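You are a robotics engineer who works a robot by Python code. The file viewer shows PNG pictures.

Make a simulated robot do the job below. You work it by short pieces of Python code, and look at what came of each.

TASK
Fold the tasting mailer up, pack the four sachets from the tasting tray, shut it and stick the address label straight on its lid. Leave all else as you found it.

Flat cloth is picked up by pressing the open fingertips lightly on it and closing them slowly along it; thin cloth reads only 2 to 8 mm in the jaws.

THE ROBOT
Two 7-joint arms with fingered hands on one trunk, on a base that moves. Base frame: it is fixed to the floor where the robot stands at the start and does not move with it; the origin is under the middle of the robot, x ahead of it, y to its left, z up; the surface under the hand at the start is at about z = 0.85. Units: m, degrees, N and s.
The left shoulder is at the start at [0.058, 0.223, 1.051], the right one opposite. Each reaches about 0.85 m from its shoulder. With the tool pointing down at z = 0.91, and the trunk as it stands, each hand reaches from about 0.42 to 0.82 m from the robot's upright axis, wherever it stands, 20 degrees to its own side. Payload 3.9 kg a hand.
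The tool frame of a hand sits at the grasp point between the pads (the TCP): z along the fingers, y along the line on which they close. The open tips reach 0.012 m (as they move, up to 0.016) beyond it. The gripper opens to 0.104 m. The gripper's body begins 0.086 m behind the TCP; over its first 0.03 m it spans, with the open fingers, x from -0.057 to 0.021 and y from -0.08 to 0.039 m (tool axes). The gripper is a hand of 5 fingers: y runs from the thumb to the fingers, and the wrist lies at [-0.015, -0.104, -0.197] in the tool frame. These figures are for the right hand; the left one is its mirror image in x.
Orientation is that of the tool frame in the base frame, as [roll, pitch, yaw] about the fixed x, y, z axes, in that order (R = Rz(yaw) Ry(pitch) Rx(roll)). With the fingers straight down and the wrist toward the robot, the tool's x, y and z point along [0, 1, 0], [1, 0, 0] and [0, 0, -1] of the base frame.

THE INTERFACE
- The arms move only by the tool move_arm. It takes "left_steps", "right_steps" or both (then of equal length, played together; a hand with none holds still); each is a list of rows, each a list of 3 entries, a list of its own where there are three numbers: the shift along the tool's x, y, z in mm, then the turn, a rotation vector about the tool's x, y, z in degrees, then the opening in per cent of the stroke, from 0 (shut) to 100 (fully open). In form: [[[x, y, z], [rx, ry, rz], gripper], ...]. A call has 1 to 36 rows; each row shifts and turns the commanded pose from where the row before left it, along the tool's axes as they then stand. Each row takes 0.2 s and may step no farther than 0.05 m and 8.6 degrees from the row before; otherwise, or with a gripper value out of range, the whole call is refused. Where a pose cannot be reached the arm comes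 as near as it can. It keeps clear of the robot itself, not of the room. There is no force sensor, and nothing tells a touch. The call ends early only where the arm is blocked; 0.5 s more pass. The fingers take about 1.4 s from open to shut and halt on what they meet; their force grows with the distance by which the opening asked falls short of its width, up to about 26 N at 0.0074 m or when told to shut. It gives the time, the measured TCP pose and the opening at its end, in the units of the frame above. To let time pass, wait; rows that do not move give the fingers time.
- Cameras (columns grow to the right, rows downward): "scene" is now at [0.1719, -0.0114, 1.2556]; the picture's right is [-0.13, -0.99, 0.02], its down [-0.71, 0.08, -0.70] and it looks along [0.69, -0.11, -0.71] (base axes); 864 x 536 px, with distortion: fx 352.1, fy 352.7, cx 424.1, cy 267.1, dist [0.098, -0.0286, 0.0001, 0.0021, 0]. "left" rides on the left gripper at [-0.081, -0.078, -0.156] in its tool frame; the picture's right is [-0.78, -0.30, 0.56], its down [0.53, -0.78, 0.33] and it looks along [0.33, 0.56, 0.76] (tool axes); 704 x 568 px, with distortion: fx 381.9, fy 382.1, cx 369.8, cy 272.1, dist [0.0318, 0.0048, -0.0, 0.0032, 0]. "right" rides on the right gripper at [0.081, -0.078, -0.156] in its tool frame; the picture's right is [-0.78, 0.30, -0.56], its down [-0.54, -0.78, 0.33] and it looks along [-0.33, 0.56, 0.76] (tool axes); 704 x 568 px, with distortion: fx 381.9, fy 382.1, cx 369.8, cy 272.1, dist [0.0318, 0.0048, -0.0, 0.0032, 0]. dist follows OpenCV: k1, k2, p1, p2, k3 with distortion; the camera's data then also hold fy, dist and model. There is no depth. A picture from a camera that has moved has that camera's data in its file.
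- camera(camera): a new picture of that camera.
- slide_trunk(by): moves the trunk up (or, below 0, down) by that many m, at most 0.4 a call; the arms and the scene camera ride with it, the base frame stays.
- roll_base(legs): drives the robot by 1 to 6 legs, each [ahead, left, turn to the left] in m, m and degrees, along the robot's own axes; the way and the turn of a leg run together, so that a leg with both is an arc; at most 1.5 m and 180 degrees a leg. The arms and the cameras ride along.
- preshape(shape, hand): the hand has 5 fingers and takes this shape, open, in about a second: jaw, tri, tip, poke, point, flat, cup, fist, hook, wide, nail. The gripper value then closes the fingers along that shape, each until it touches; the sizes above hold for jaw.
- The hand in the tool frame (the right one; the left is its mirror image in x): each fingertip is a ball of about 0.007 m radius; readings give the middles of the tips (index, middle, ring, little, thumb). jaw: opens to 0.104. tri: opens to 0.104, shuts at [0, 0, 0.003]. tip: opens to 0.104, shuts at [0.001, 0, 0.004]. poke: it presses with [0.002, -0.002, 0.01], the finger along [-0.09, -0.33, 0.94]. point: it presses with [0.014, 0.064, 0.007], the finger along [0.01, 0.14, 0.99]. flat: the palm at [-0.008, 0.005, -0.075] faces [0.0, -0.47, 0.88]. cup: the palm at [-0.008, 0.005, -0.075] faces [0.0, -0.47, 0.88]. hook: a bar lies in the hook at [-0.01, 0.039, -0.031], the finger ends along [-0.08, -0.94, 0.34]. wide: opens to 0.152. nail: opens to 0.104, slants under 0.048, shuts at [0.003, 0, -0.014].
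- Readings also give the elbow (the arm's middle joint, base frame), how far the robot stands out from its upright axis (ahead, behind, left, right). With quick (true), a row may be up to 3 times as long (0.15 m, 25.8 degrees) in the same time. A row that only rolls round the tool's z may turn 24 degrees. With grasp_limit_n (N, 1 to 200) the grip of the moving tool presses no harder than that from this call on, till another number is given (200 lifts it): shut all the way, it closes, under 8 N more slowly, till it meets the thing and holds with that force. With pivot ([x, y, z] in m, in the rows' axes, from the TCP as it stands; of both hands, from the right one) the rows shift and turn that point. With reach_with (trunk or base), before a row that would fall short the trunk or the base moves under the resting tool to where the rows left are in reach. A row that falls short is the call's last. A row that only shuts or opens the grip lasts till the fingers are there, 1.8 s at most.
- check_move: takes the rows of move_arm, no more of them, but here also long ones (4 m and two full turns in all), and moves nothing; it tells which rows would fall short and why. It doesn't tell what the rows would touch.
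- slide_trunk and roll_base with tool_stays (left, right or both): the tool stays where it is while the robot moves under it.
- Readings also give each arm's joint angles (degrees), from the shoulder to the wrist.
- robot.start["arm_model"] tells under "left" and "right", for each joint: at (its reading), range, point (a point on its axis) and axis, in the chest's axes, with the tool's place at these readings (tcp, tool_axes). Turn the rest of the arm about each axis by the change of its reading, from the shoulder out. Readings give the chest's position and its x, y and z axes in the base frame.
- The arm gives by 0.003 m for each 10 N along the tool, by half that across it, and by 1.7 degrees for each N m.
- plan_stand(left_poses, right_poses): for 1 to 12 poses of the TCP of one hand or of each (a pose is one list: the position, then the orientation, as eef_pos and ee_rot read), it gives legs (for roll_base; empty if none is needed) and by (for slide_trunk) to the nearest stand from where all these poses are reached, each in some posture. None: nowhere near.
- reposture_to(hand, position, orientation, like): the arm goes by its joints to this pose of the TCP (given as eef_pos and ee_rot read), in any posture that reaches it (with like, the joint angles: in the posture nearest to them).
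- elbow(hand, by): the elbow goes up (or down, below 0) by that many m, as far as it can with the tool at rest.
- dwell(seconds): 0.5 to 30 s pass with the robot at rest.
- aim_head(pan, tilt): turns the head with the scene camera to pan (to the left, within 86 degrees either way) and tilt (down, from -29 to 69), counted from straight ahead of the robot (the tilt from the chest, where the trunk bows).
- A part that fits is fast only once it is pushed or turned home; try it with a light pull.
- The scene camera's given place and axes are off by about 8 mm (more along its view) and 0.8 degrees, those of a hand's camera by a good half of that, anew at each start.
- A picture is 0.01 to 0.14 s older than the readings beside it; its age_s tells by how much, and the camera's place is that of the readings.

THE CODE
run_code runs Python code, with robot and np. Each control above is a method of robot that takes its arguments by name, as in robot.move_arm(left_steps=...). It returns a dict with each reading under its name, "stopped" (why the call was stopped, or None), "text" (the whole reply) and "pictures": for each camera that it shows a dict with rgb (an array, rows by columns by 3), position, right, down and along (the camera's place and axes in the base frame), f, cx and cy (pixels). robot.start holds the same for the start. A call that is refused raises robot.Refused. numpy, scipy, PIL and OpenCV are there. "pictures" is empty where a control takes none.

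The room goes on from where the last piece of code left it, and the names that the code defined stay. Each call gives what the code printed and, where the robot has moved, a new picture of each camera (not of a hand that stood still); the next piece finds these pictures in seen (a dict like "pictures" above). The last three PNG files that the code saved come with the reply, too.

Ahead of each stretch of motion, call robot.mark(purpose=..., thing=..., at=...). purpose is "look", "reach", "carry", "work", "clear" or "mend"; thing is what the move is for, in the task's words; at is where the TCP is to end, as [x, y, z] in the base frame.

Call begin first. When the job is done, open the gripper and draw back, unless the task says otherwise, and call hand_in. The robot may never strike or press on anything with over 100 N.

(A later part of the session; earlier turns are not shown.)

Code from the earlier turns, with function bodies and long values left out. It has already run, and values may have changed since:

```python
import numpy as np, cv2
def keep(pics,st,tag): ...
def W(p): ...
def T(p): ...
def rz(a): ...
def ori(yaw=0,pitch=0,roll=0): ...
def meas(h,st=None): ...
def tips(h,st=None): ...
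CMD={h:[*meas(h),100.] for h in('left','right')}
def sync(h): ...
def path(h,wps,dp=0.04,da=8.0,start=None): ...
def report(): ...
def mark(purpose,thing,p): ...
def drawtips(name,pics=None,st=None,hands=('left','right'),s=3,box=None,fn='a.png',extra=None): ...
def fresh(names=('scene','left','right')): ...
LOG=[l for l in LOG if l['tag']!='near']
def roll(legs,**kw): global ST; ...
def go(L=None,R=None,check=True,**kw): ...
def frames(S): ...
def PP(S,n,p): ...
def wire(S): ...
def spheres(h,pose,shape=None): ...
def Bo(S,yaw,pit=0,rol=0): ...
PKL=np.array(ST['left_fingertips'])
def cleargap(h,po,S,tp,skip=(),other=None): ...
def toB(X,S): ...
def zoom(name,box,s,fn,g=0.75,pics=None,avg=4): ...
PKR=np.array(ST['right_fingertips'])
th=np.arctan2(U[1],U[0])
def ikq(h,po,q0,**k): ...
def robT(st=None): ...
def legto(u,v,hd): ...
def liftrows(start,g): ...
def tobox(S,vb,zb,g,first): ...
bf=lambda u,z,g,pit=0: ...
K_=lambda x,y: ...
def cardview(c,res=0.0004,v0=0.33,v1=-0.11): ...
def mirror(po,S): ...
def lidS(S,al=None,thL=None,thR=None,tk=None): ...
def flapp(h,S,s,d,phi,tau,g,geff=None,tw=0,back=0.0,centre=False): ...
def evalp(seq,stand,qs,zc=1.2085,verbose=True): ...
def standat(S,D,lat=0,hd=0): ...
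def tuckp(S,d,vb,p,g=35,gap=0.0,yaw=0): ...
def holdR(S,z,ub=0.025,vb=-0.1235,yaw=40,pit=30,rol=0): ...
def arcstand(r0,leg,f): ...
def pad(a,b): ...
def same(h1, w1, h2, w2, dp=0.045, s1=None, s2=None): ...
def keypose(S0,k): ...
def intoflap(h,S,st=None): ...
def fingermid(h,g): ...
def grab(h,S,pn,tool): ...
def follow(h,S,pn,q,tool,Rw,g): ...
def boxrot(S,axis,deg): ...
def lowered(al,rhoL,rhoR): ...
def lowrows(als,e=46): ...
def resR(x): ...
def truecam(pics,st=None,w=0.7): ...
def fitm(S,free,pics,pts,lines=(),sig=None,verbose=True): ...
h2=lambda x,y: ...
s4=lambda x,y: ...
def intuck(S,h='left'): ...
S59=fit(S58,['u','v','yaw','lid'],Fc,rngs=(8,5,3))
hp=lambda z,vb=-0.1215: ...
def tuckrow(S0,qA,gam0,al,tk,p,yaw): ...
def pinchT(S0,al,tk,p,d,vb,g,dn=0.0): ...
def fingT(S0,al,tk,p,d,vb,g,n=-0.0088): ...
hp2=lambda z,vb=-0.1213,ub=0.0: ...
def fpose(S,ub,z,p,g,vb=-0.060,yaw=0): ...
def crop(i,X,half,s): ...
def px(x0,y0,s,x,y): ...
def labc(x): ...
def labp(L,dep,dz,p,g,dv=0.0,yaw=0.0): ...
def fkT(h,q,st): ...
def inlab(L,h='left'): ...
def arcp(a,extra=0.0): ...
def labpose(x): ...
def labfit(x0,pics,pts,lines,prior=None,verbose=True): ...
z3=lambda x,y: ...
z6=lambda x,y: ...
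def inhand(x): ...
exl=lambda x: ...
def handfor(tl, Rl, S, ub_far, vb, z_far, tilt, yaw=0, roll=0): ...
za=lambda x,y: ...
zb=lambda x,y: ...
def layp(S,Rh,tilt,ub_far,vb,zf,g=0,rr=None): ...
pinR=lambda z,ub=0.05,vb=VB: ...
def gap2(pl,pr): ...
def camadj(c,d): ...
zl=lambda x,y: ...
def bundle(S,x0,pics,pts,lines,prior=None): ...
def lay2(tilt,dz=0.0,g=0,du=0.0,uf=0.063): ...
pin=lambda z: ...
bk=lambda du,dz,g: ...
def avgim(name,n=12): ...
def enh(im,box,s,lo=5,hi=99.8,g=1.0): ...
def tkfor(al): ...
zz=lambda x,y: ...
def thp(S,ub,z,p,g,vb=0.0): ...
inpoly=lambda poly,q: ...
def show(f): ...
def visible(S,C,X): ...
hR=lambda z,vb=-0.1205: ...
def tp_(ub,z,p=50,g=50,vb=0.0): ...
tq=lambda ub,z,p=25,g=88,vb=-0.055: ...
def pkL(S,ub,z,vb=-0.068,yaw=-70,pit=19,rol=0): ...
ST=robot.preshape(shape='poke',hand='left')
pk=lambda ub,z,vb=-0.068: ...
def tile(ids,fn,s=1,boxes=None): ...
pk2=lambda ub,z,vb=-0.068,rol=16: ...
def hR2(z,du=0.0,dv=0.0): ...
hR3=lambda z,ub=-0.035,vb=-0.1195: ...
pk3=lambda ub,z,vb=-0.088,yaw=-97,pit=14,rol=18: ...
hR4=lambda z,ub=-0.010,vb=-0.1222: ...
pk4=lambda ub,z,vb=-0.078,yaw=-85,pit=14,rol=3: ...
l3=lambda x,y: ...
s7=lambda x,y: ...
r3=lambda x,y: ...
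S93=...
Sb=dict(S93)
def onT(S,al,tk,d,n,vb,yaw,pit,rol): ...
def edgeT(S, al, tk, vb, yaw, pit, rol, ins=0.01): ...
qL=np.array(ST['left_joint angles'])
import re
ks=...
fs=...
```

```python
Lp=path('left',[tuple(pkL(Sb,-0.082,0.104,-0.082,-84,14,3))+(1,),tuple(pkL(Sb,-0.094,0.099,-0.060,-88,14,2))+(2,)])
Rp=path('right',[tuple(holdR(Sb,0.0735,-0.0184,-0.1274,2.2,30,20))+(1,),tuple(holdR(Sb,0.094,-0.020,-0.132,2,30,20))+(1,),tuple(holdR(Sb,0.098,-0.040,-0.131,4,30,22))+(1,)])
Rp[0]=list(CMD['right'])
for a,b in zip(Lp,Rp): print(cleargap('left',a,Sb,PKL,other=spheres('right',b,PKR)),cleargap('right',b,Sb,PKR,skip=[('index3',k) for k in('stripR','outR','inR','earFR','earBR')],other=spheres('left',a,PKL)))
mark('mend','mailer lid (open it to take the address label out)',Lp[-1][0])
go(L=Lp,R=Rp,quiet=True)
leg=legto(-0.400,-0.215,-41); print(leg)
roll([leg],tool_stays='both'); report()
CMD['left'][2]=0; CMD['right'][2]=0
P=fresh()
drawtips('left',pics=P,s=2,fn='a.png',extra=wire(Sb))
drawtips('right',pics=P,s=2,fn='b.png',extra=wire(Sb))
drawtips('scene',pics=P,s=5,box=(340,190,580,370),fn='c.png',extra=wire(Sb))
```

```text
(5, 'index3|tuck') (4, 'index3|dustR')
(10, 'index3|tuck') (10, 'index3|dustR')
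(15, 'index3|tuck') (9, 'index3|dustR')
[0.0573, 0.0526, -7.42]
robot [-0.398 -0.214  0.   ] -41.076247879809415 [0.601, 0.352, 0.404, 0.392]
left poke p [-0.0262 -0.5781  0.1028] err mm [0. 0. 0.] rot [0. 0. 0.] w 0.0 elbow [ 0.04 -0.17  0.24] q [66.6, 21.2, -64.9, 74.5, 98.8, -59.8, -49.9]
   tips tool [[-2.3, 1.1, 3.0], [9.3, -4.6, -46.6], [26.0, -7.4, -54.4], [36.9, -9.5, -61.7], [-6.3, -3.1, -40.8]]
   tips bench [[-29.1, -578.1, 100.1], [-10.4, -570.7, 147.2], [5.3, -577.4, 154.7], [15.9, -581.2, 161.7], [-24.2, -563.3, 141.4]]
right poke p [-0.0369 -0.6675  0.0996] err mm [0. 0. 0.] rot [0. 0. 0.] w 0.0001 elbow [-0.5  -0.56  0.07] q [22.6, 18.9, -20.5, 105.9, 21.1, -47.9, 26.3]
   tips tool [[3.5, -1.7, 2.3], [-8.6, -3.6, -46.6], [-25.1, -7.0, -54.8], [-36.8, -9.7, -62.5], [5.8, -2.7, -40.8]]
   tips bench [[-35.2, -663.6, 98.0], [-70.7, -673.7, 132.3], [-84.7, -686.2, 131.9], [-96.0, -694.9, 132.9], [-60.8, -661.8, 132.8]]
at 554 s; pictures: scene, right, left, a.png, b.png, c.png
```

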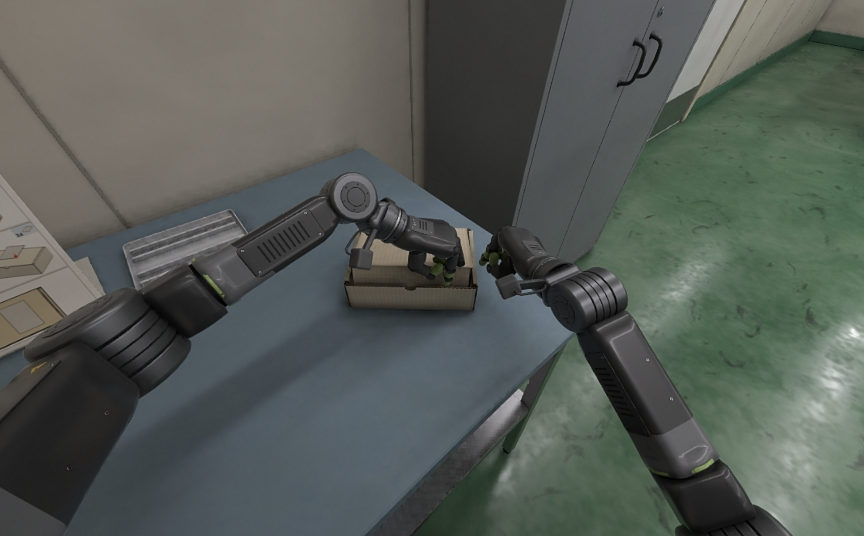

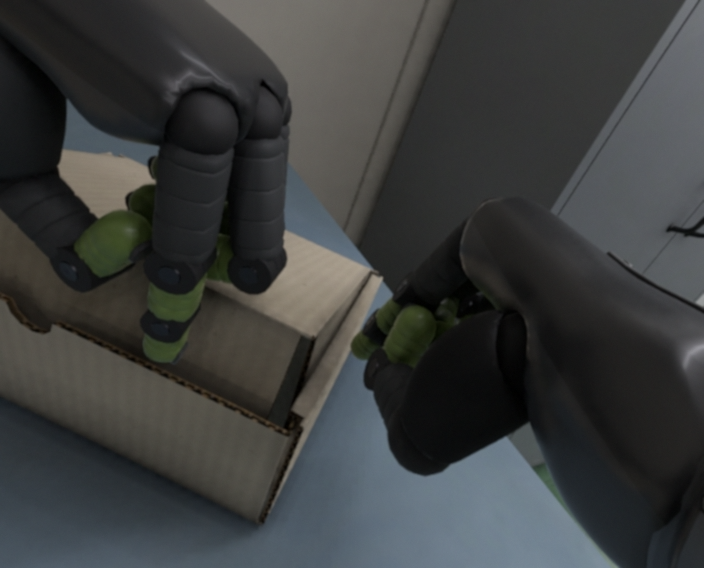

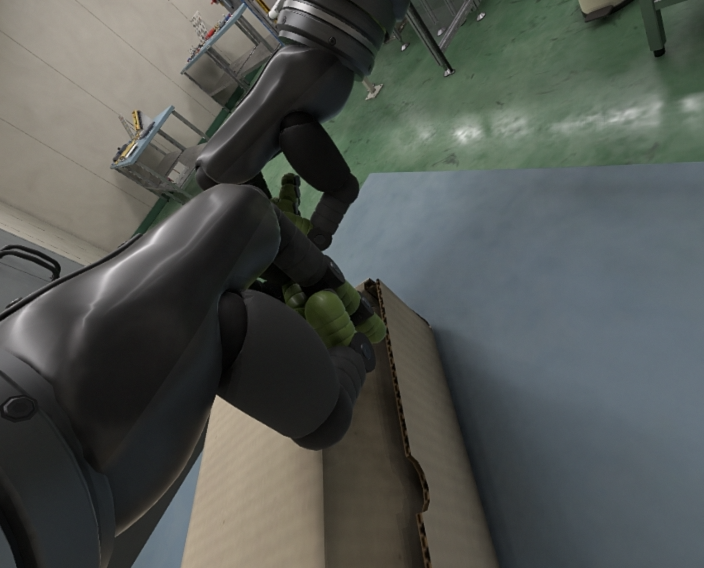

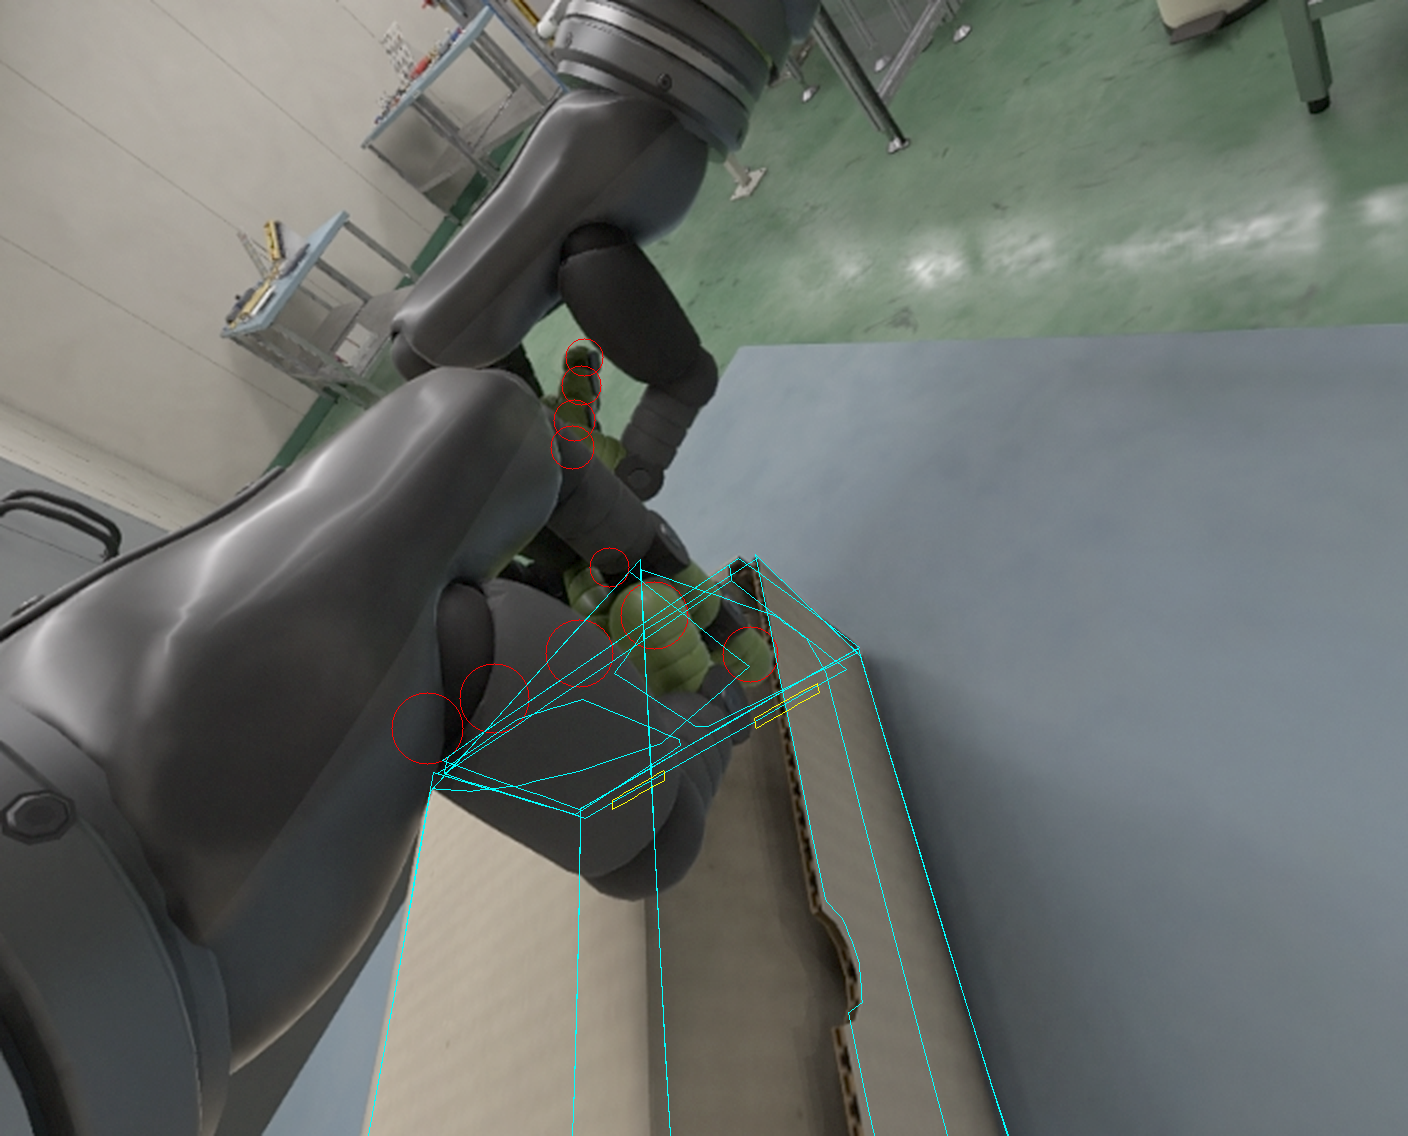

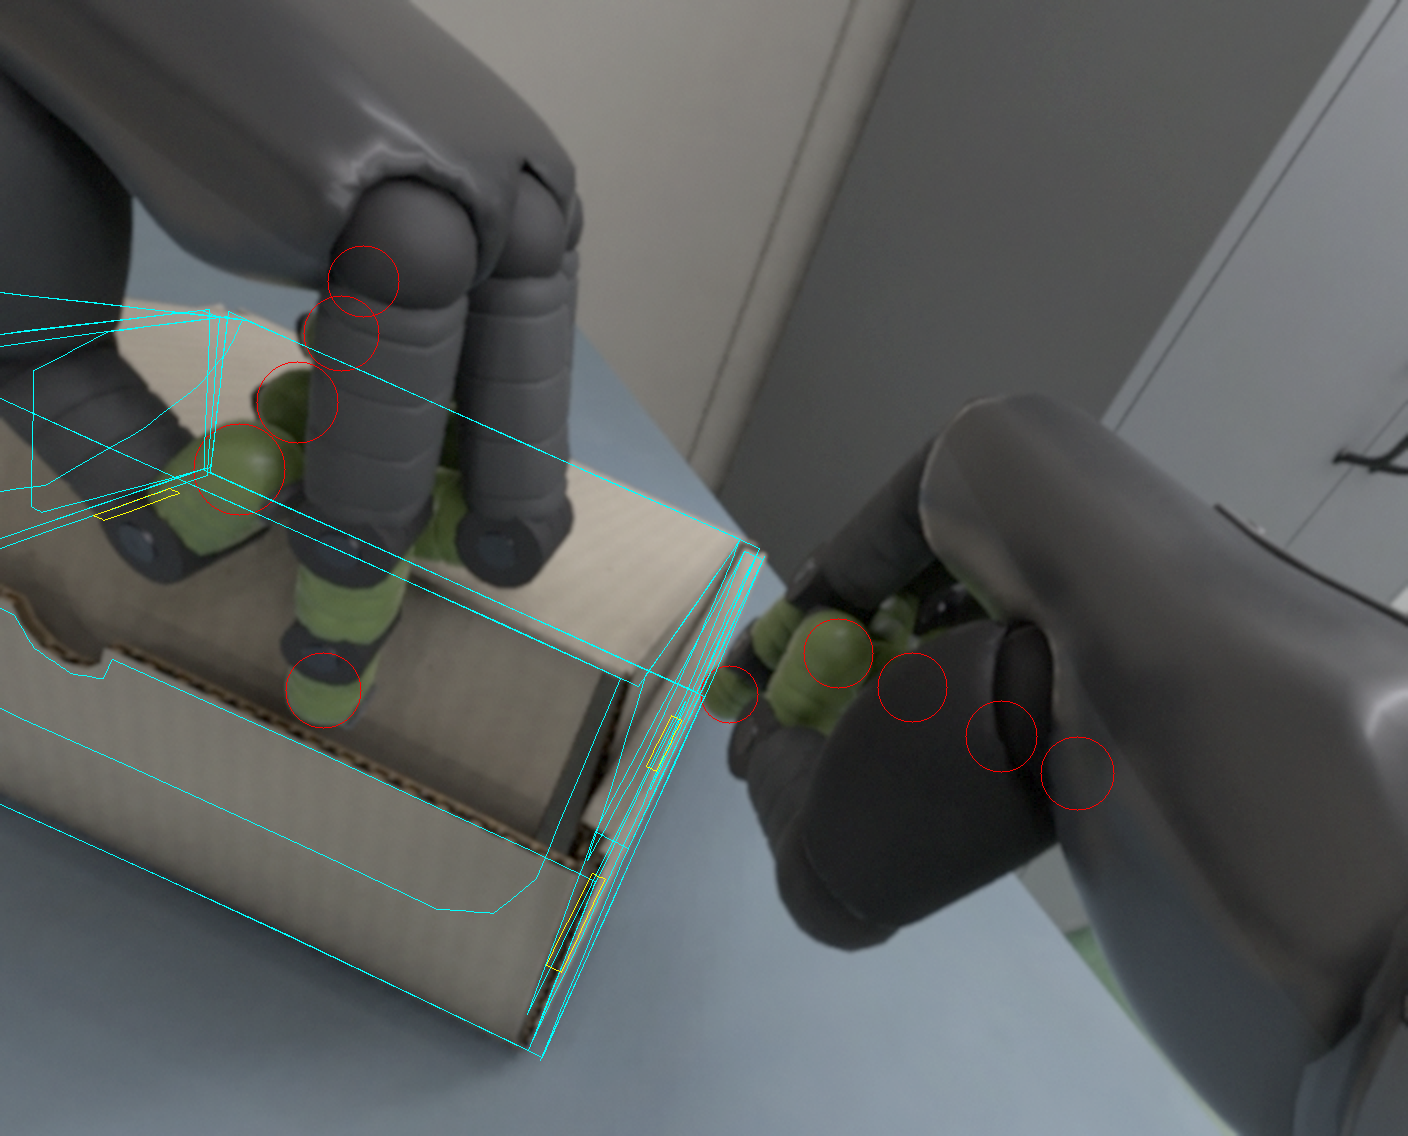

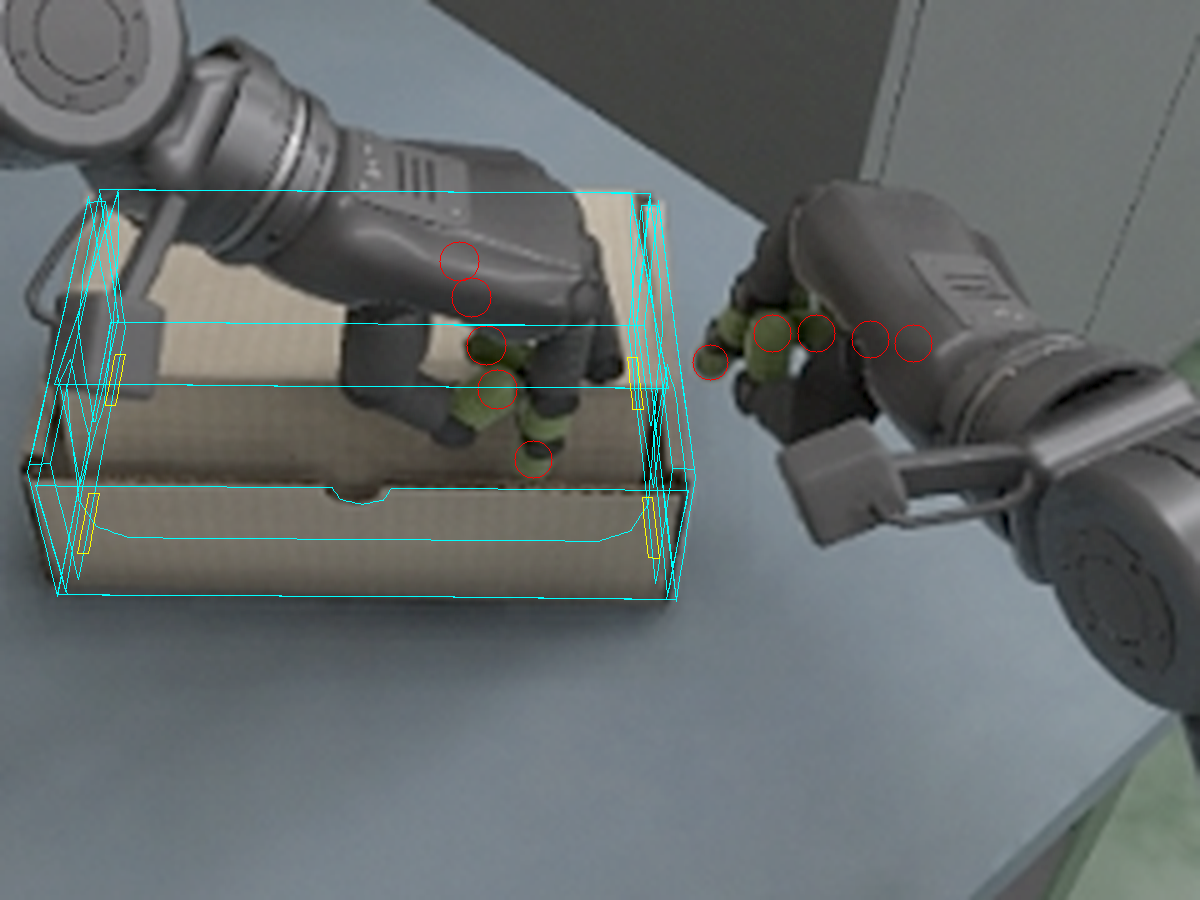

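```python
keep(P,ST,'stand2')
s5=lambda x,y:(340+x/5,190+y/5)
pL=[('left','front',[-0.155,-0.12,0],(378,280.5)),('left','front',[-0.155,-0.011,0],(409,456.5)),('left','front',[-0.155,0.011,0],(420,514)),('left','outR',[-0.0805,-0.1243,-0.0014],(431,326.5))]
lL=[('left','lid',[0.309,-0.112,0],[0.309,0.112,0],(325,562)),('left','lid',[0.309,-0.112,0],[0.309,0.112,0],(323,455)),('left','lid',[0.154,-0.112,0],[0.154,0.112,0],(183,563))]
pR=[('right','front',[-0.155,-0.12,0],(289,432.5)),('right','front',[-0.155,-0.011,0],(53,324)),('right','stripR',[-0.0765,-0.2066,0],(291,410)),('right','lid',[0.309,-0.112,0],(313,338)),('right','tuck',[0.309,-0.108,0],(302,334)),('right','outR',[0.0805,-0.1987,0],(382,277)),('right','outR',[-0.0805,-0.1243,0],(262,523))]
lR=[('right','tuck',[0.309,-0.108,0],[0.36,-0.108,0],(268,417))]
pS=[('scene','lid',[0.309,0.112,0],s5(52,385)),('scene','lid',[0.309,-0.112,0],s5(662,388)),('scene','front',[-0.155,0.12,0],s5(33,482)),('scene','front',[-0.155,-0.12,0],s5(682,490)),('scene','front',[-0.08,0.12,0],s5(54,592)),('scene','front',[-0.08,-0.12,0],s5(668,598)),('scene','lid',[0.154,-0.112,0],s5(635,190))]
S94=fitm(Sb,['u','v','z','yaw','front','lid','back','tuck','outR'],P,pR+pL+pS,lL+lR,sig={'u':5,'v':5,'z':1.5,'yaw':2,'front':2,'lid':4,'back':2,'tuck':8,'outR':2})
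S94L=fitm(S94,['u','v','z'],P,pL,lL,sig={'u':3,'v':3,'z':1.5}); S94R=fitm(S94,['u','v','z'],P,pR,lR,sig={'u':3,'v':3,'z':1.5})
for n,q in [('front',[-0.155,-0.08,0]),('tuck',[0.309,-0.08,0]),('tuck',[0.376,-0.08,0]),('lid',[0.154,0,0]),('stripR',[-0.02,-0.1987,0])]: print(n,q,np.round(toB(W(PP(S94L,n,q)),S94L)*1000,1))
qL=np.array(ST['left_joint angles'])
for yaw,rol in [(-95,0),(-100,-4),(-105,-4),(-110,0)]:
  q=qL.copy()
  for al in (77,62):
    po=onT(S94L,al,90,0.025,-0.0095,-0.068,yaw,12,rol); q,e,el,wr,mg=ikq('left',po,q); S_=lidS(S94L,al,None,None,90)
    Rt=frames(S_)['tuck'][0]; n_=Rt[:,2]; ext=8.5*(po[1]@[0.09,-0.33,0.94])@n_+4.5*abs((po[1]@[1,0,-0.09])@n_)+6*(po[1]@[0,0.94,0.33])@n_
    print(yaw,rol,al,'nail',round(ext,1),cleargap('left',po,S_,PKL,skip=[('index3','tuck'),('index2','tuck')],other=spheres('right',holdR(S94R,0.083,-0.025,-0.122,4,30,22),PKR)),round(e,1),round(mg),np.round(q))
```

```text
[1.3, 2.7, 0.0, -1.0, 0.2, 1.7, 0.8, -0.0, 3.1, -0.0, -1.3, -0.2, 2.8, 3.8, -0.9, -0.4, 1.1, 0.8, 1.1, 1.5, -1.5, -1.9, -1.3, -2.2, -0.6, -0.9, -1.1, -1.2, -1.1, -0.7, 1.2, -1.3, -2.4, -0.5, -1.7, -0.1, 3.2, 1.5, -0.1, 1.3]
{'u': (0.086, 0.8), 'v': (-0.5937, 1.0), 'z': (0.0005, 0.7), 'yaw': (-41.9, 0.3), 'front': (84.3, 0.7), 'lid': (81.6, 1.6), 'back': (86.1, 1.2), 'tuck': (82.4, 6.9), 'outR': (90.7, 0.8)}
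[-1.7, -0.3, -0.0, 0.4, -0.2, 0.9, -2.2, -1.9, 2.0, 0.6, -0.6]
{'u': (0.0862, 0.6), 'v': (-0.5944, 1.0), 'z': (0.0005, 1.1)}
[-0.1, 1.2, 0.3, -1.7, -1.0, 0.4, -0.7, -0.8, 1.8, -0.8, -2.3, -0.4, 1.9, 2.0, -0.3]
{'u': (0.0872, 0.9), 'v': (-0.5937, 0.5), 'z': (-0.0001, 0.9)}
front [-0.155, -0.08, 0] [-87.2 -80.   75.4]
tuck [0.309, -0.08, 0] [-66.2 -80.  107.9]
tuck [0.376, -0.08, 0] [-89.  -80.   44.9]
lid [0.154, 0, 0] [85.2  0.  75. ]
stripR [-0.02, -0.1987, 0] [ -20.  -123.4   74.9]
-95 0 77 nail 6.7 (2, 'thumb2|tuck') 0.0 36 [ 69.  13. -63.  58. 103. -70. -64.]
-95 0 62 nail 8.4 (8, 'thumb2|tuck') 0.0 35 [ 72.  12. -61.  56. 103. -74. -62.]
-100 -4 77 nail 5.6 (-2, 'thumb2|tuck') 0.0 31 [ 72.   8. -65.  45. 109. -78. -72.]
-100 -4 62 nail 7.5 (4, 'thumb2|tuck') 0.0 29 [ 76.   6. -62.  43. 108. -82. -70.]
-105 -4 77 nail 5.1 (-4, 'thumb2|tuck') 0.0 27 [ 73.   4. -63.  37. 108. -84. -79.]
-105 -4 62 nail 7.1 (3, 'thumb2|tuck') 0.0 26 [ 78.   3. -63.  35. 109. -87. -77.]
-110 0 77 nail 5.2 (-4, 'thumb2|tuck') 0.0 27 [ 73.   4. -63.  38. 108. -84. -84.]
-110 0 62 nail 7.0 (2, 'thumb2|tuck') 0.0 26 [ 78.   3. -63.  36. 110. -87. -82.]
at 554 s; pictures: none, as the robot has not moved
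```

```python
def tkw(S,al):
    c=toB(W(PP(lidS(S,al),'tuck',[0.309,0,0])),S); a=10; fw=np.tan(np.radians(90-S['front']))
    for _ in range(10):
        z=c[2]-0.066*np.cos(np.radians(a)); uw=-0.0772-min(z,0.075)*fw; a=np.degrees(np.arcsin((c[0]-uw)/0.066))
    return 180-a-al,z
al0=S94L['lid']+S94L['back']-90
print([(al,np.round(tkw(S94L,al),3)) for al in (al0,72,68,66,64)])
oT=lambda al,tk,d,n: onT(S94L,al,tk,d,n,-0.068,-95,8,2)
hR5=lambda z,ub=-0.025,vb=-0.1208: holdR(S94R,z,ub,vb,4,30,22)
Rp=path('right',[tuple(hR5(0.092,-0.025,-0.1225))+(2,),tuple(hR5(0.0735))+(2,)])
Lp=path('left',[tuple(oT(al0,tkw(S94L,al0)[0],0.021,-0.015))+(4,)])
for a,b in zip(Lp,Rp): print(cleargap('left',a,S94L,PKL,other=spheres('right',b,PKR)),cleargap('right',b,S94R,PKR,skip=[('index3',k) for k in('stripR','outR','inR','earFR','earBR')],other=spheres('left',a,PKL)))
go(L=Lp,R=Rp)
P=fresh(); print('L finger',np.round(toB(W(tips('left')[0]),S94L)*1000,1),intuck(lidS(S94L,tk=tkw(S94L,al0)[0]))[0],'R finger',np.round(toB(W(tips('right')[0]),S94R)*1000,1))
drawtips('right',pics=P,s=3,box=(100,200,500,568),fn='a.png',extra=wire(S94R))
```

```text
[(np.float64(77.73382765819235), array([8.8849e+01, 4.4000e-02])), (72, array([8.9448e+01, 6.0000e-02])), (68, array([8.8912e+01, 7.2000e-02])), (66, array([8.8647e+01, 7.8000e-02])), (64, array([8.8436e+01, 8.4000e-02]))]
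(13, 'index3|tuck') (6, 'index3|dustR')
(9, 'index3|tuck') (0, 'index3|dustR')
(6, 'index3|tuck') (-1, 'index3|dustR')
(3, 'index3|tuck') (-2, 'index3|dustR')
t 555.4
left poke p [-0.0204 -0.5898  0.0933] err mm [ 0.6 -1.  -0.7] rot [-0.2 -0.1 -0.2] w 0.0 elbow [ 0.03 -0.21  0.25] q [70.3, 14.2, -66.3, 62.3, 100.2, -68.2, -59.3]
   tips tool [[-2.3, 1.1, 3.0], [9.3, -4.6, -46.6], [26.0, -7.4, -54.4], [36.9, -9.5, -61.7], [-6.3, -3.1, -40.8]]
   tips bench [[-23.0, -589.2, 90.4], [-6.9, -587.7, 139.1], [7.2, -597.0, 146.9], [16.8, -602.5, 154.2], [-19.2, -578.1, 133.0]]
right poke p [-0.0164 -0.6695  0.0849] err mm [-1.6 -0.2 10.1] rot [-0.9  0.3 -0.3] w 0.0001 elbow [-0.48 -0.55  0.08] q [23.7, 15.9, -21.6, 100.1, 18.6, -43.8, 25.8]
   tips tool [[2.1, -0.1, 1.9], [-8.6, -3.6, -46.6], [-25.1, -7.0, -54.8], [-36.8, -9.7, -62.5], [5.8, -2.7, -40.8]]
   tips bench [[-14.5, -667.7, 84.0], [-50.8, -675.2, 117.2], [-65.0, -687.5, 116.6], [-76.4, -696.0, 117.5], [-40.7, -663.4, 117.8]]
L finger [-84.7 -69.1  90.4] [21.3, -69.1, -13.9] R finger [ -26.2 -123.    84. ]
at 556 s; pictures: scene, right, left, a.png
```

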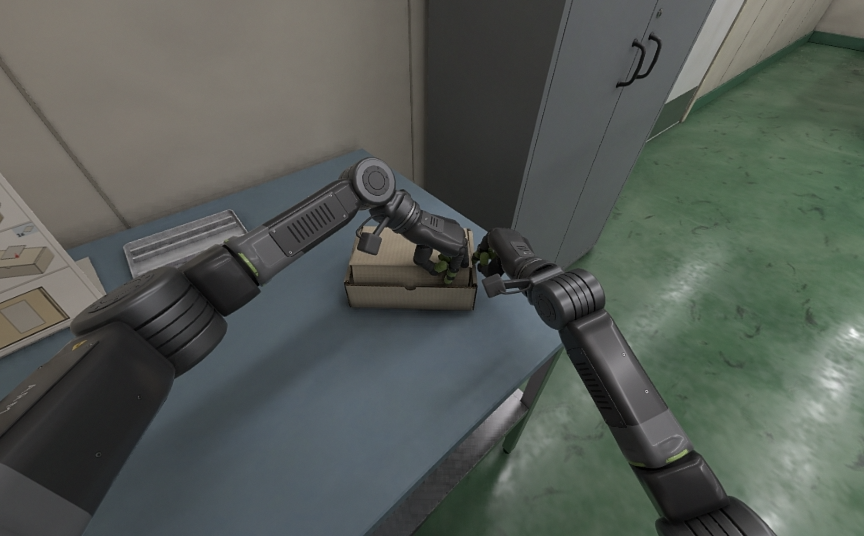

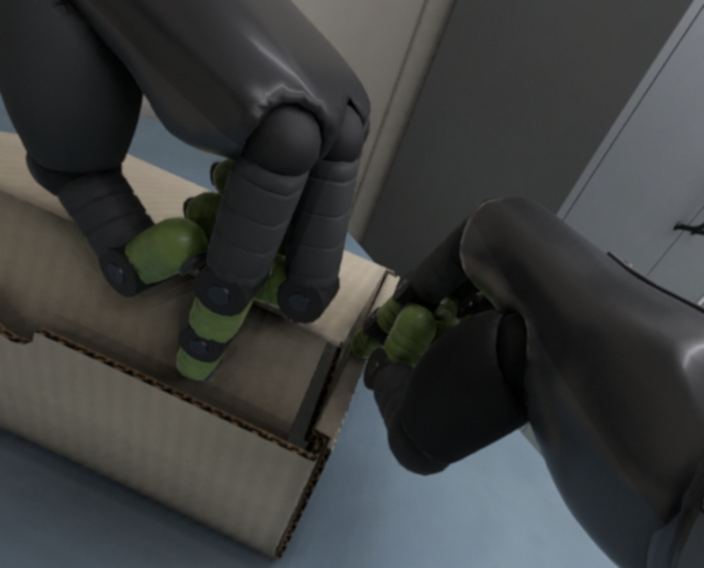

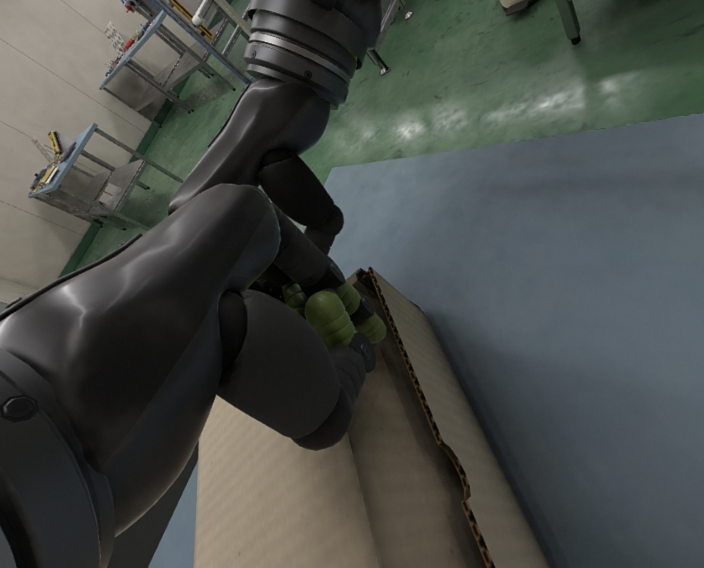

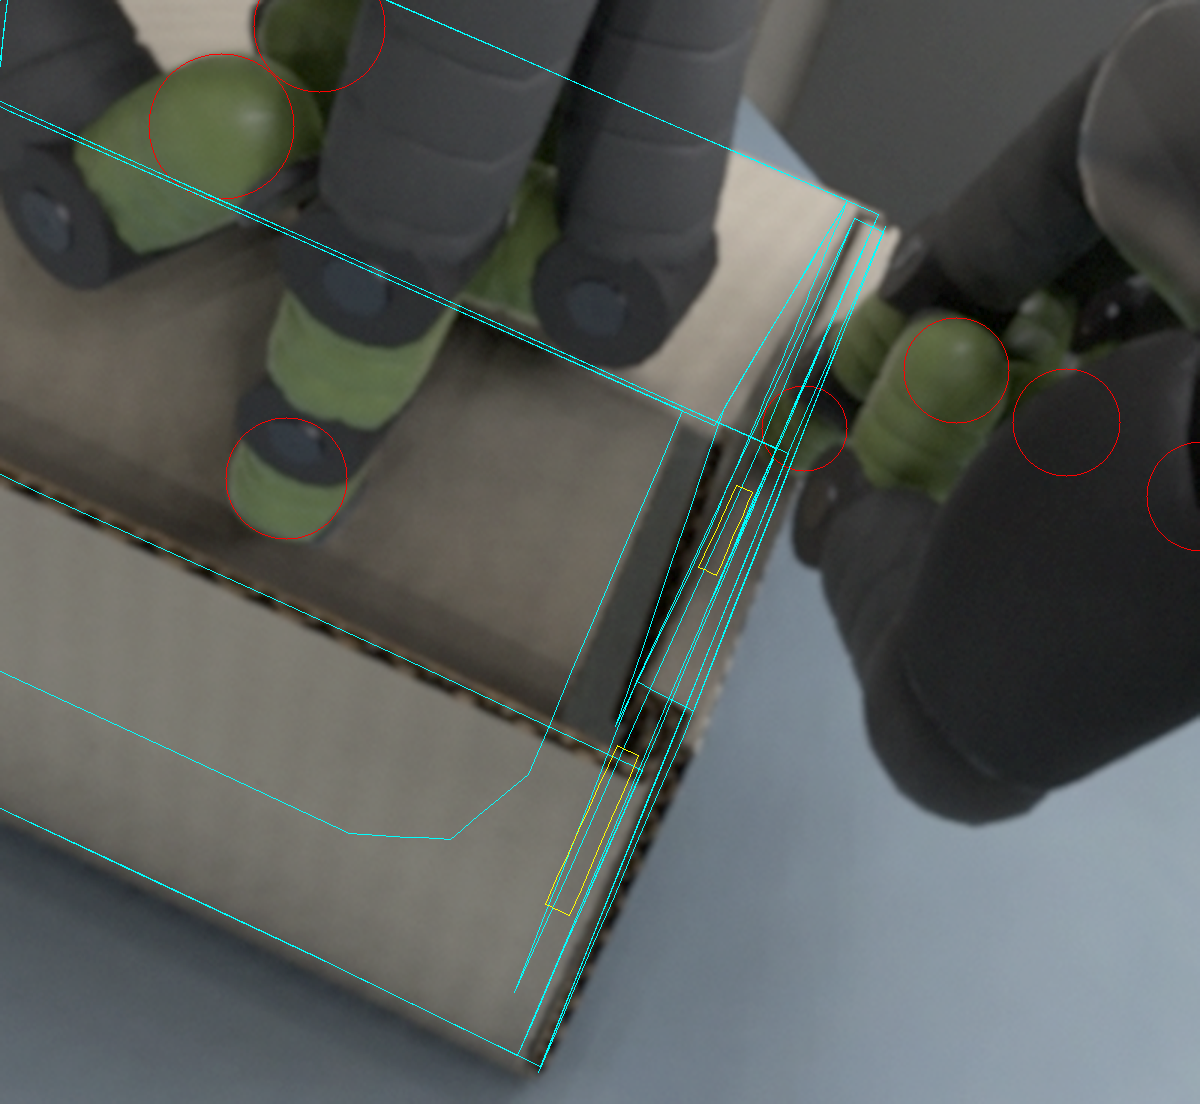

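```python
Lp=[oT(al0,89,0.022,-0.0075)]+[oT(al,89.5,0.021,-0.0072) for al in (75,71,67,63,60)]
Rp=path('right',[tuple(hR5(0.0735,-0.0265,-0.1218))+(1,)])
go(L=Lp,R=Rp)
P=fresh(); print('L finger',np.round(toB(W(tips('left')[0]),S94L)*1000,1),'R finger',np.round(toB(W(tips('right')[0]),S94R)*1000,1))
drawtips('right',pics=P,s=2,fn='a.png',extra=wire(lidS(S94R,60,None,None,88)))
drawtips('scene',pics=P,s=5,box=(320,170,560,350),fn='c.png',extra=wire(lidS(S94,60,None,None,88)))
```

```text
t 557.9
left poke p [-0.0063 -0.6024  0.1408] err mm [-0.1 -0.4 -0.1] rot [-0.2  0.  -0.2] w 0.0 elbow [ 0.03 -0.23  0.28] q [75.3, 11.7, -64.0, 57.2, 101.3, -72.9, -59.3]
   tips tool [[-2.3, 1.1, 3.0], [9.3, -4.6, -46.6], [26.0, -7.4, -54.4], [36.9, -9.5, -61.7], [-6.3, -3.1, -40.8]]
   tips bench [[-8.9, -601.9, 137.9], [7.1, -600.3, 186.6], [21.2, -609.5, 194.5], [30.8, -615.1, 201.8], [-5.2, -590.7, 180.5]]
right poke p [-0.0171 -0.6689  0.0839] err mm [-0.4  0.1  9.1] rot [-0.8  0.4 -0.3] w 0.0001 elbow [-0.49 -0.55  0.08] q [23.4, 16.0, -21.6, 100.5, 18.5, -43.8, 25.9]
   tips tool [[1.7, 2.7, 3.6], [-8.6, -3.6, -46.6], [-25.1, -7.0, -54.8], [-36.8, -9.7, -62.5], [5.8, -2.7, -40.8]]
   tips bench [[-12.4, -668.9, 83.0], [-51.4, -674.7, 116.2], [-65.6, -687.0, 115.6], [-76.9, -695.6, 116.5], [-41.3, -662.9, 116.8]]
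L finger [-65.8 -69.1 137.9] R finger [ -23.8 -122.5   83. ]
at 558 s; pictures: scene, left, a.png, c.png
```

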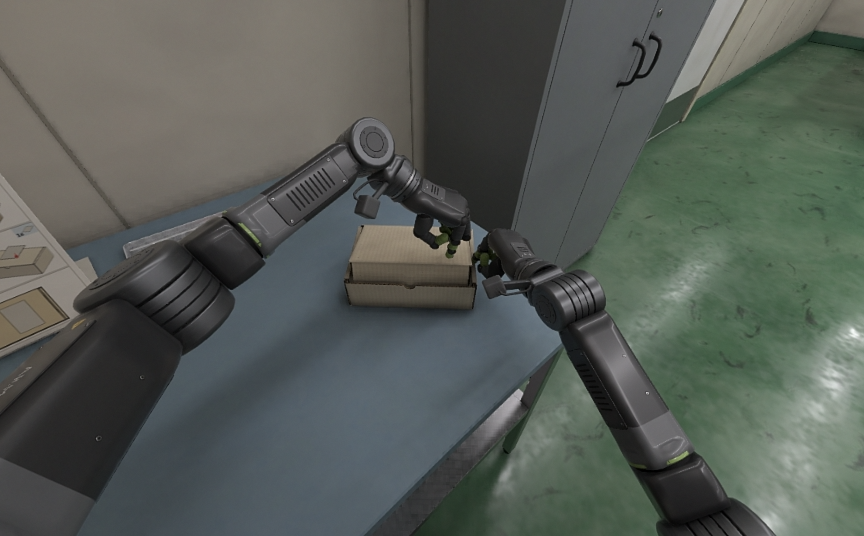

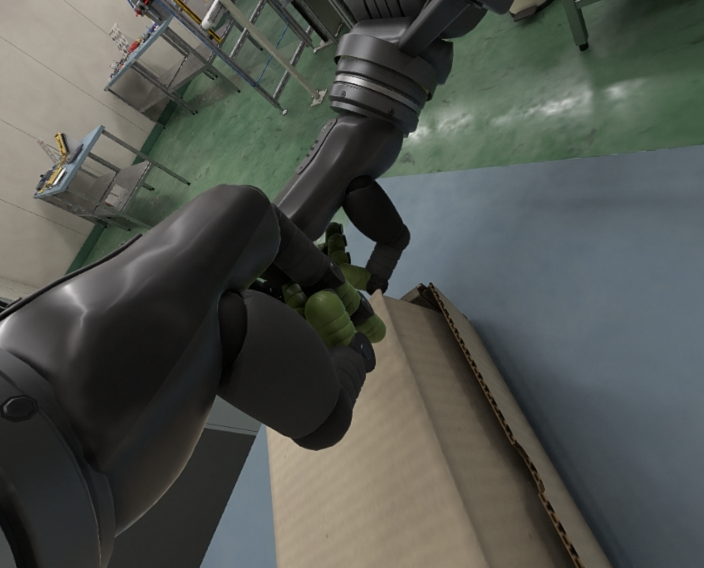

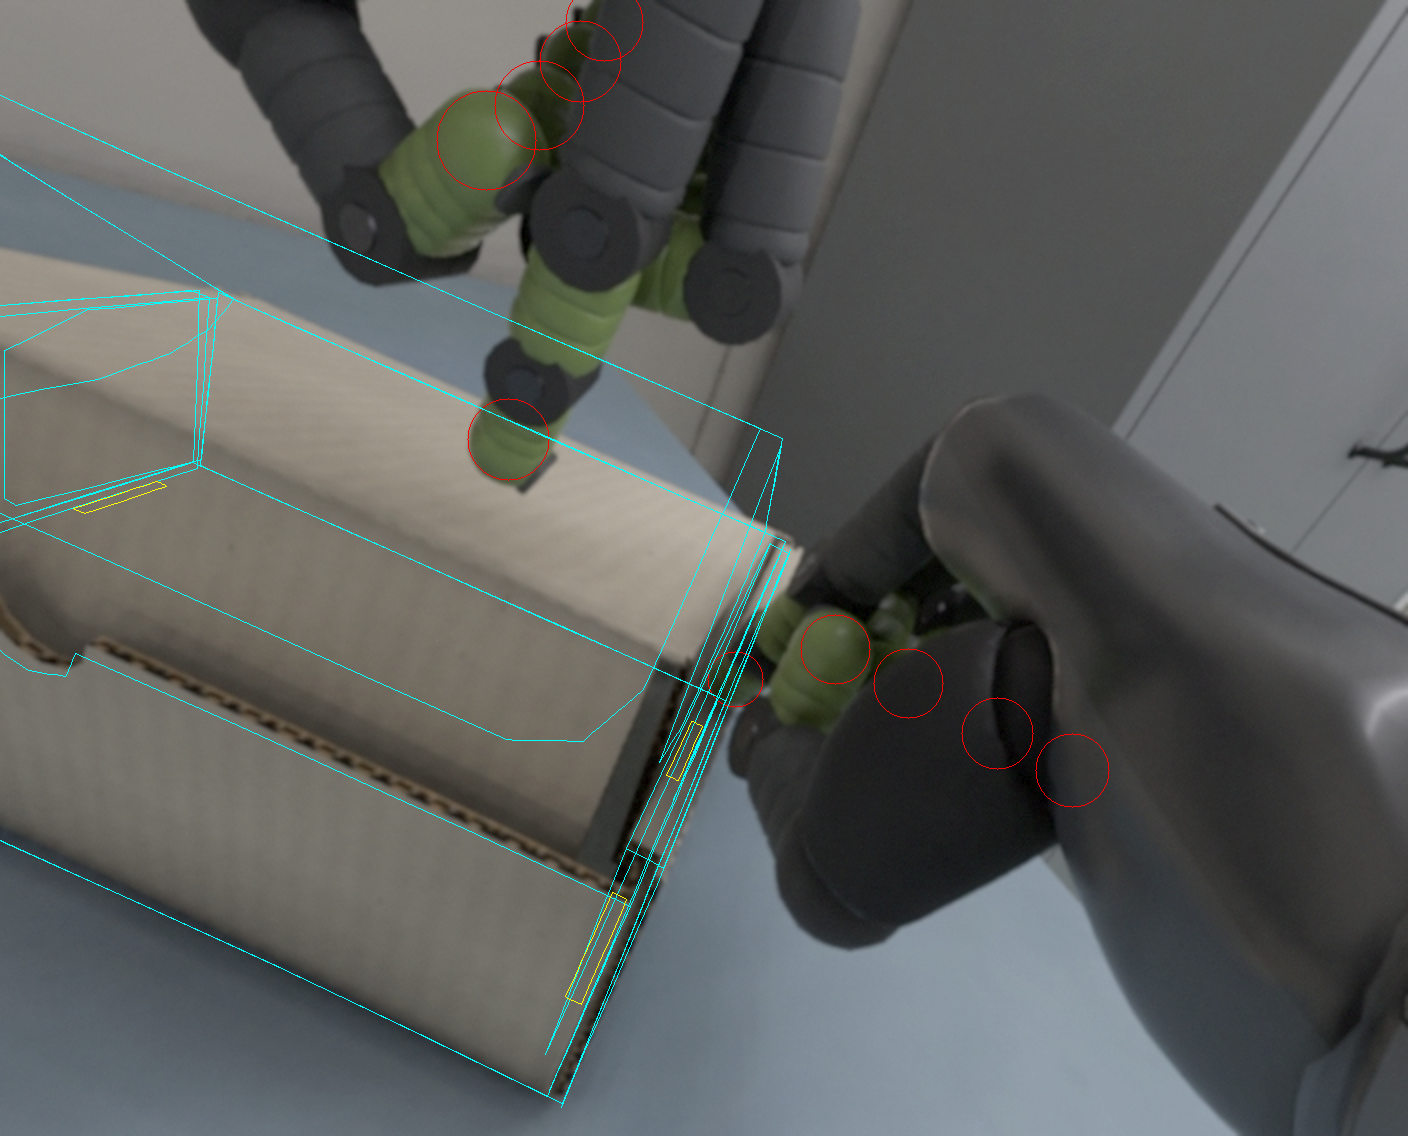

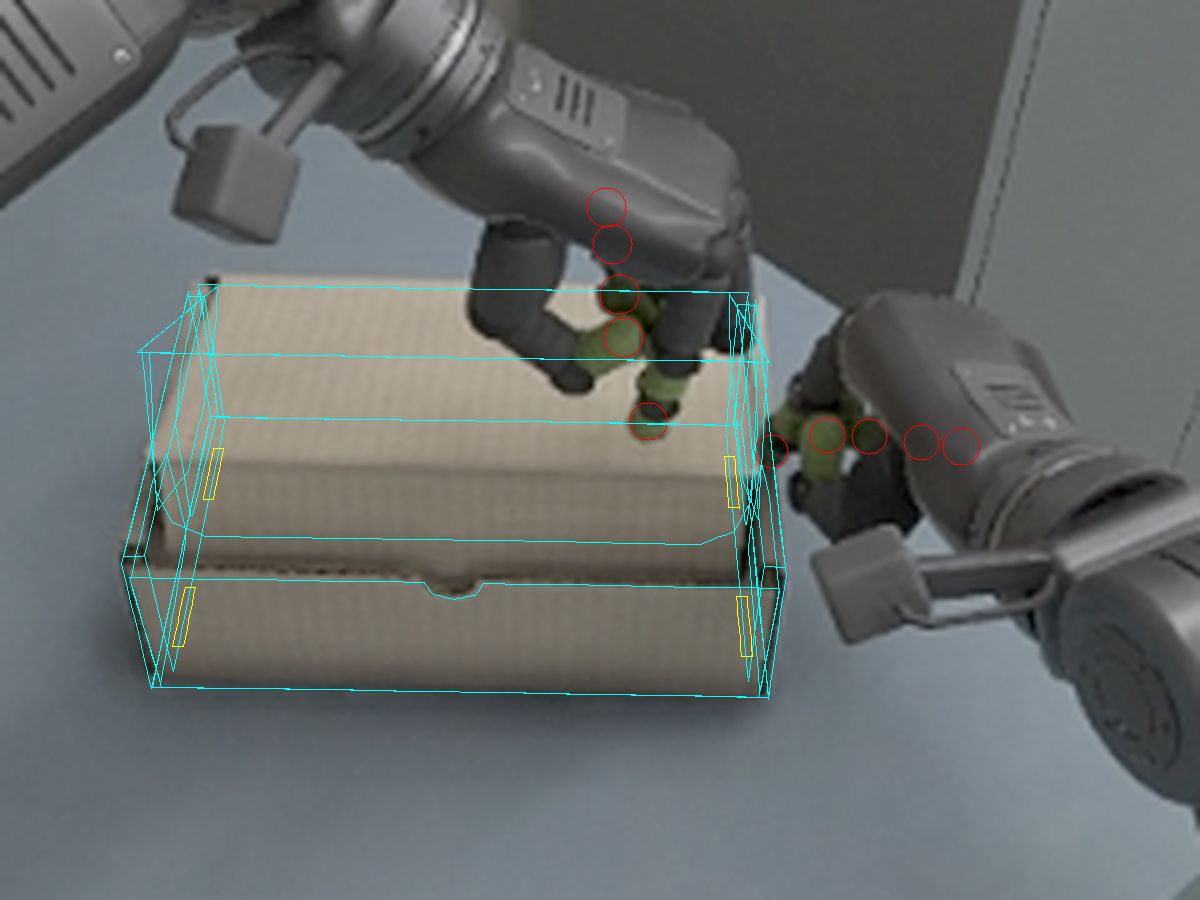

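```python
s5=lambda x,y:(320+x/5,170+y/5)
pR=[('right','front',[-0.155,-0.12,0],(310,445.5)),('right','front',[-0.155,-0.011,0],(48,320)),('right','stripR',[-0.0765,-0.2066,0],(315,421)),('right','lid',[0.309,-0.112,0],(340,332)),('right','tuck',[0.309,-0.108,0],(329,327.5)),('right','outR',[0.0805,-0.1987,0],(400,275)),('right','outR',[-0.0805,-0.1243,0],(280,549))]
lR=[('right','tuck',[0.309,-0.108,0],[0.36,-0.108,0],(290,428)),('right','lid',[0.309,-0.112,0],[0.309,0.112,0],(5,177))]
pL=[('left','front',[-0.155,-0.12,0],(431,284)),('left','front',[-0.155,-0.011,0],(513,443)),('left','front',[-0.155,0.011,0],(542,497)),('left','lid',[0.309,-0.112,0],(379.5,290))]
lL=[('left','lid',[0.309,-0.112,0],[0.309,0.112,0],(487,562)),('left','lid',[0.154,-0.112,0],[0.154,0.112,0],(275,563))]
pS=[('scene','lid',[0.309,0.112,0],s5(150,460)),('scene','lid',[0.309,-0.112,0],s5(762,478)),('scene','front',[-0.155,0.12,0],s5(130,566)),('scene','front',[-0.155,-0.12,0],s5(775,582)),('scene','front',[-0.08,0.12,0],s5(152,677)),('scene','front',[-0.08,-0.12,0],s5(760,692)),('scene','lid',[0.154,0.112,0],s5(220,276))]
S95=fitm(lidS(S94,tk=89),['u','v','z','yaw','front','lid','back','tuck','outR'],P,pR+pL+pS,lL+lR,sig={'u':5,'v':5,'z':1.5,'yaw':2,'front':2,'lid':4,'back':2,'tuck':3,'outR':2})
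S95L=fitm(S95,['u','v','z'],P,pL,lL,sig={'u':3,'v':3,'z':1.5}); S95R=fitm(S95,['u','v','z'],P,pR,lR,sig={'u':3,'v':3,'z':1.5})
for n,q in [('front',[-0.155,-0.08,0]),('tuck',[0.309,-0.08,0]),('tuck',[0.376,-0.08,0]),('lid',[0.154,0,0]),('stripR',[-0.02,-0.1987,0])]: print(n,q,np.round(toB(W(PP(S95L,n,q)),S95L)*1000,1))
print('R finger',np.round(toB(W(tips('right')[0]),S95R)*1000,1),'cmd',np.round(toB(W(CMD['right'][0]+CMD['right'][1]@PKR[0]),S95R)*1000,1))
zoom('scene',(455,235,515,295),16,'b.png',pics=P,avg=10)
zoom('right',(320,280,420,380),10,'a.png',pics=P,avg=8,g=0.55)
```

```text
[3.1, 2.0, -4.7, 0.1, 0.0, 0.6, -0.0, 0.4, 1.0, 0.4, -1.4, -0.1, -0.3, 1.1, -3.9, -0.5, -1.3, 0.9, -3.3, -2.6, -2.2, -0.8, -1.2, 0.0, -1.4, -0.4, -0.7, -0.4, -0.8, -0.0, 1.4, -0.5, -1.8, -0.1, -0.1, 0.2, -1.9, -0.1, -1.8, 3.0]
{'u': (0.0889, 0.7), 'v': (-0.5959, 0.8), 'z': (0.0001, 0.7), 'yaw': (-42.8, 0.3), 'front': (84.4, 0.7), 'lid': (79.8, 1.2), 'back': (87.0, 1.0), 'tuck': (89.5, 3.0), 'outR': (89.8, 0.7)}
[-2.4, -0.3, 1.2, 2.0, -0.5, -1.1, -0.7, -0.4, 0.2, 0.9]
{'u': (0.0889, 0.6), 'v': (-0.5948, 0.8), 'z': (0.0, 1.1)}
[3.5, 0.4, -1.9, -0.3, 0.4, -0.7, 0.2, -0.1, 1.3, -0.1, -1.5, -0.1, 0.3, -1.0, -1.7, 2.4]
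{'u': (0.0898, 0.7), 'v': (-0.5966, 0.5), 'z': (-0.0004, 0.8)}
front [-0.155, -0.08, 0] [-87. -80.  75.]
tuck [0.309, -0.08, 0] [-66.9 -80.  109.8]
tuck [0.376, -0.08, 0] [-82.7 -80.   44.7]
lid [0.154, 0, 0] [84.  -0.  74.6]
stripR [-0.02, -0.1987, 0] [ -20.  -124.5   74.4]
R finger [ -25.9 -122.4   83. ] cmd [ -28.6 -121.8   73.5]
at 558 s; pictures: b.png, a.png
```

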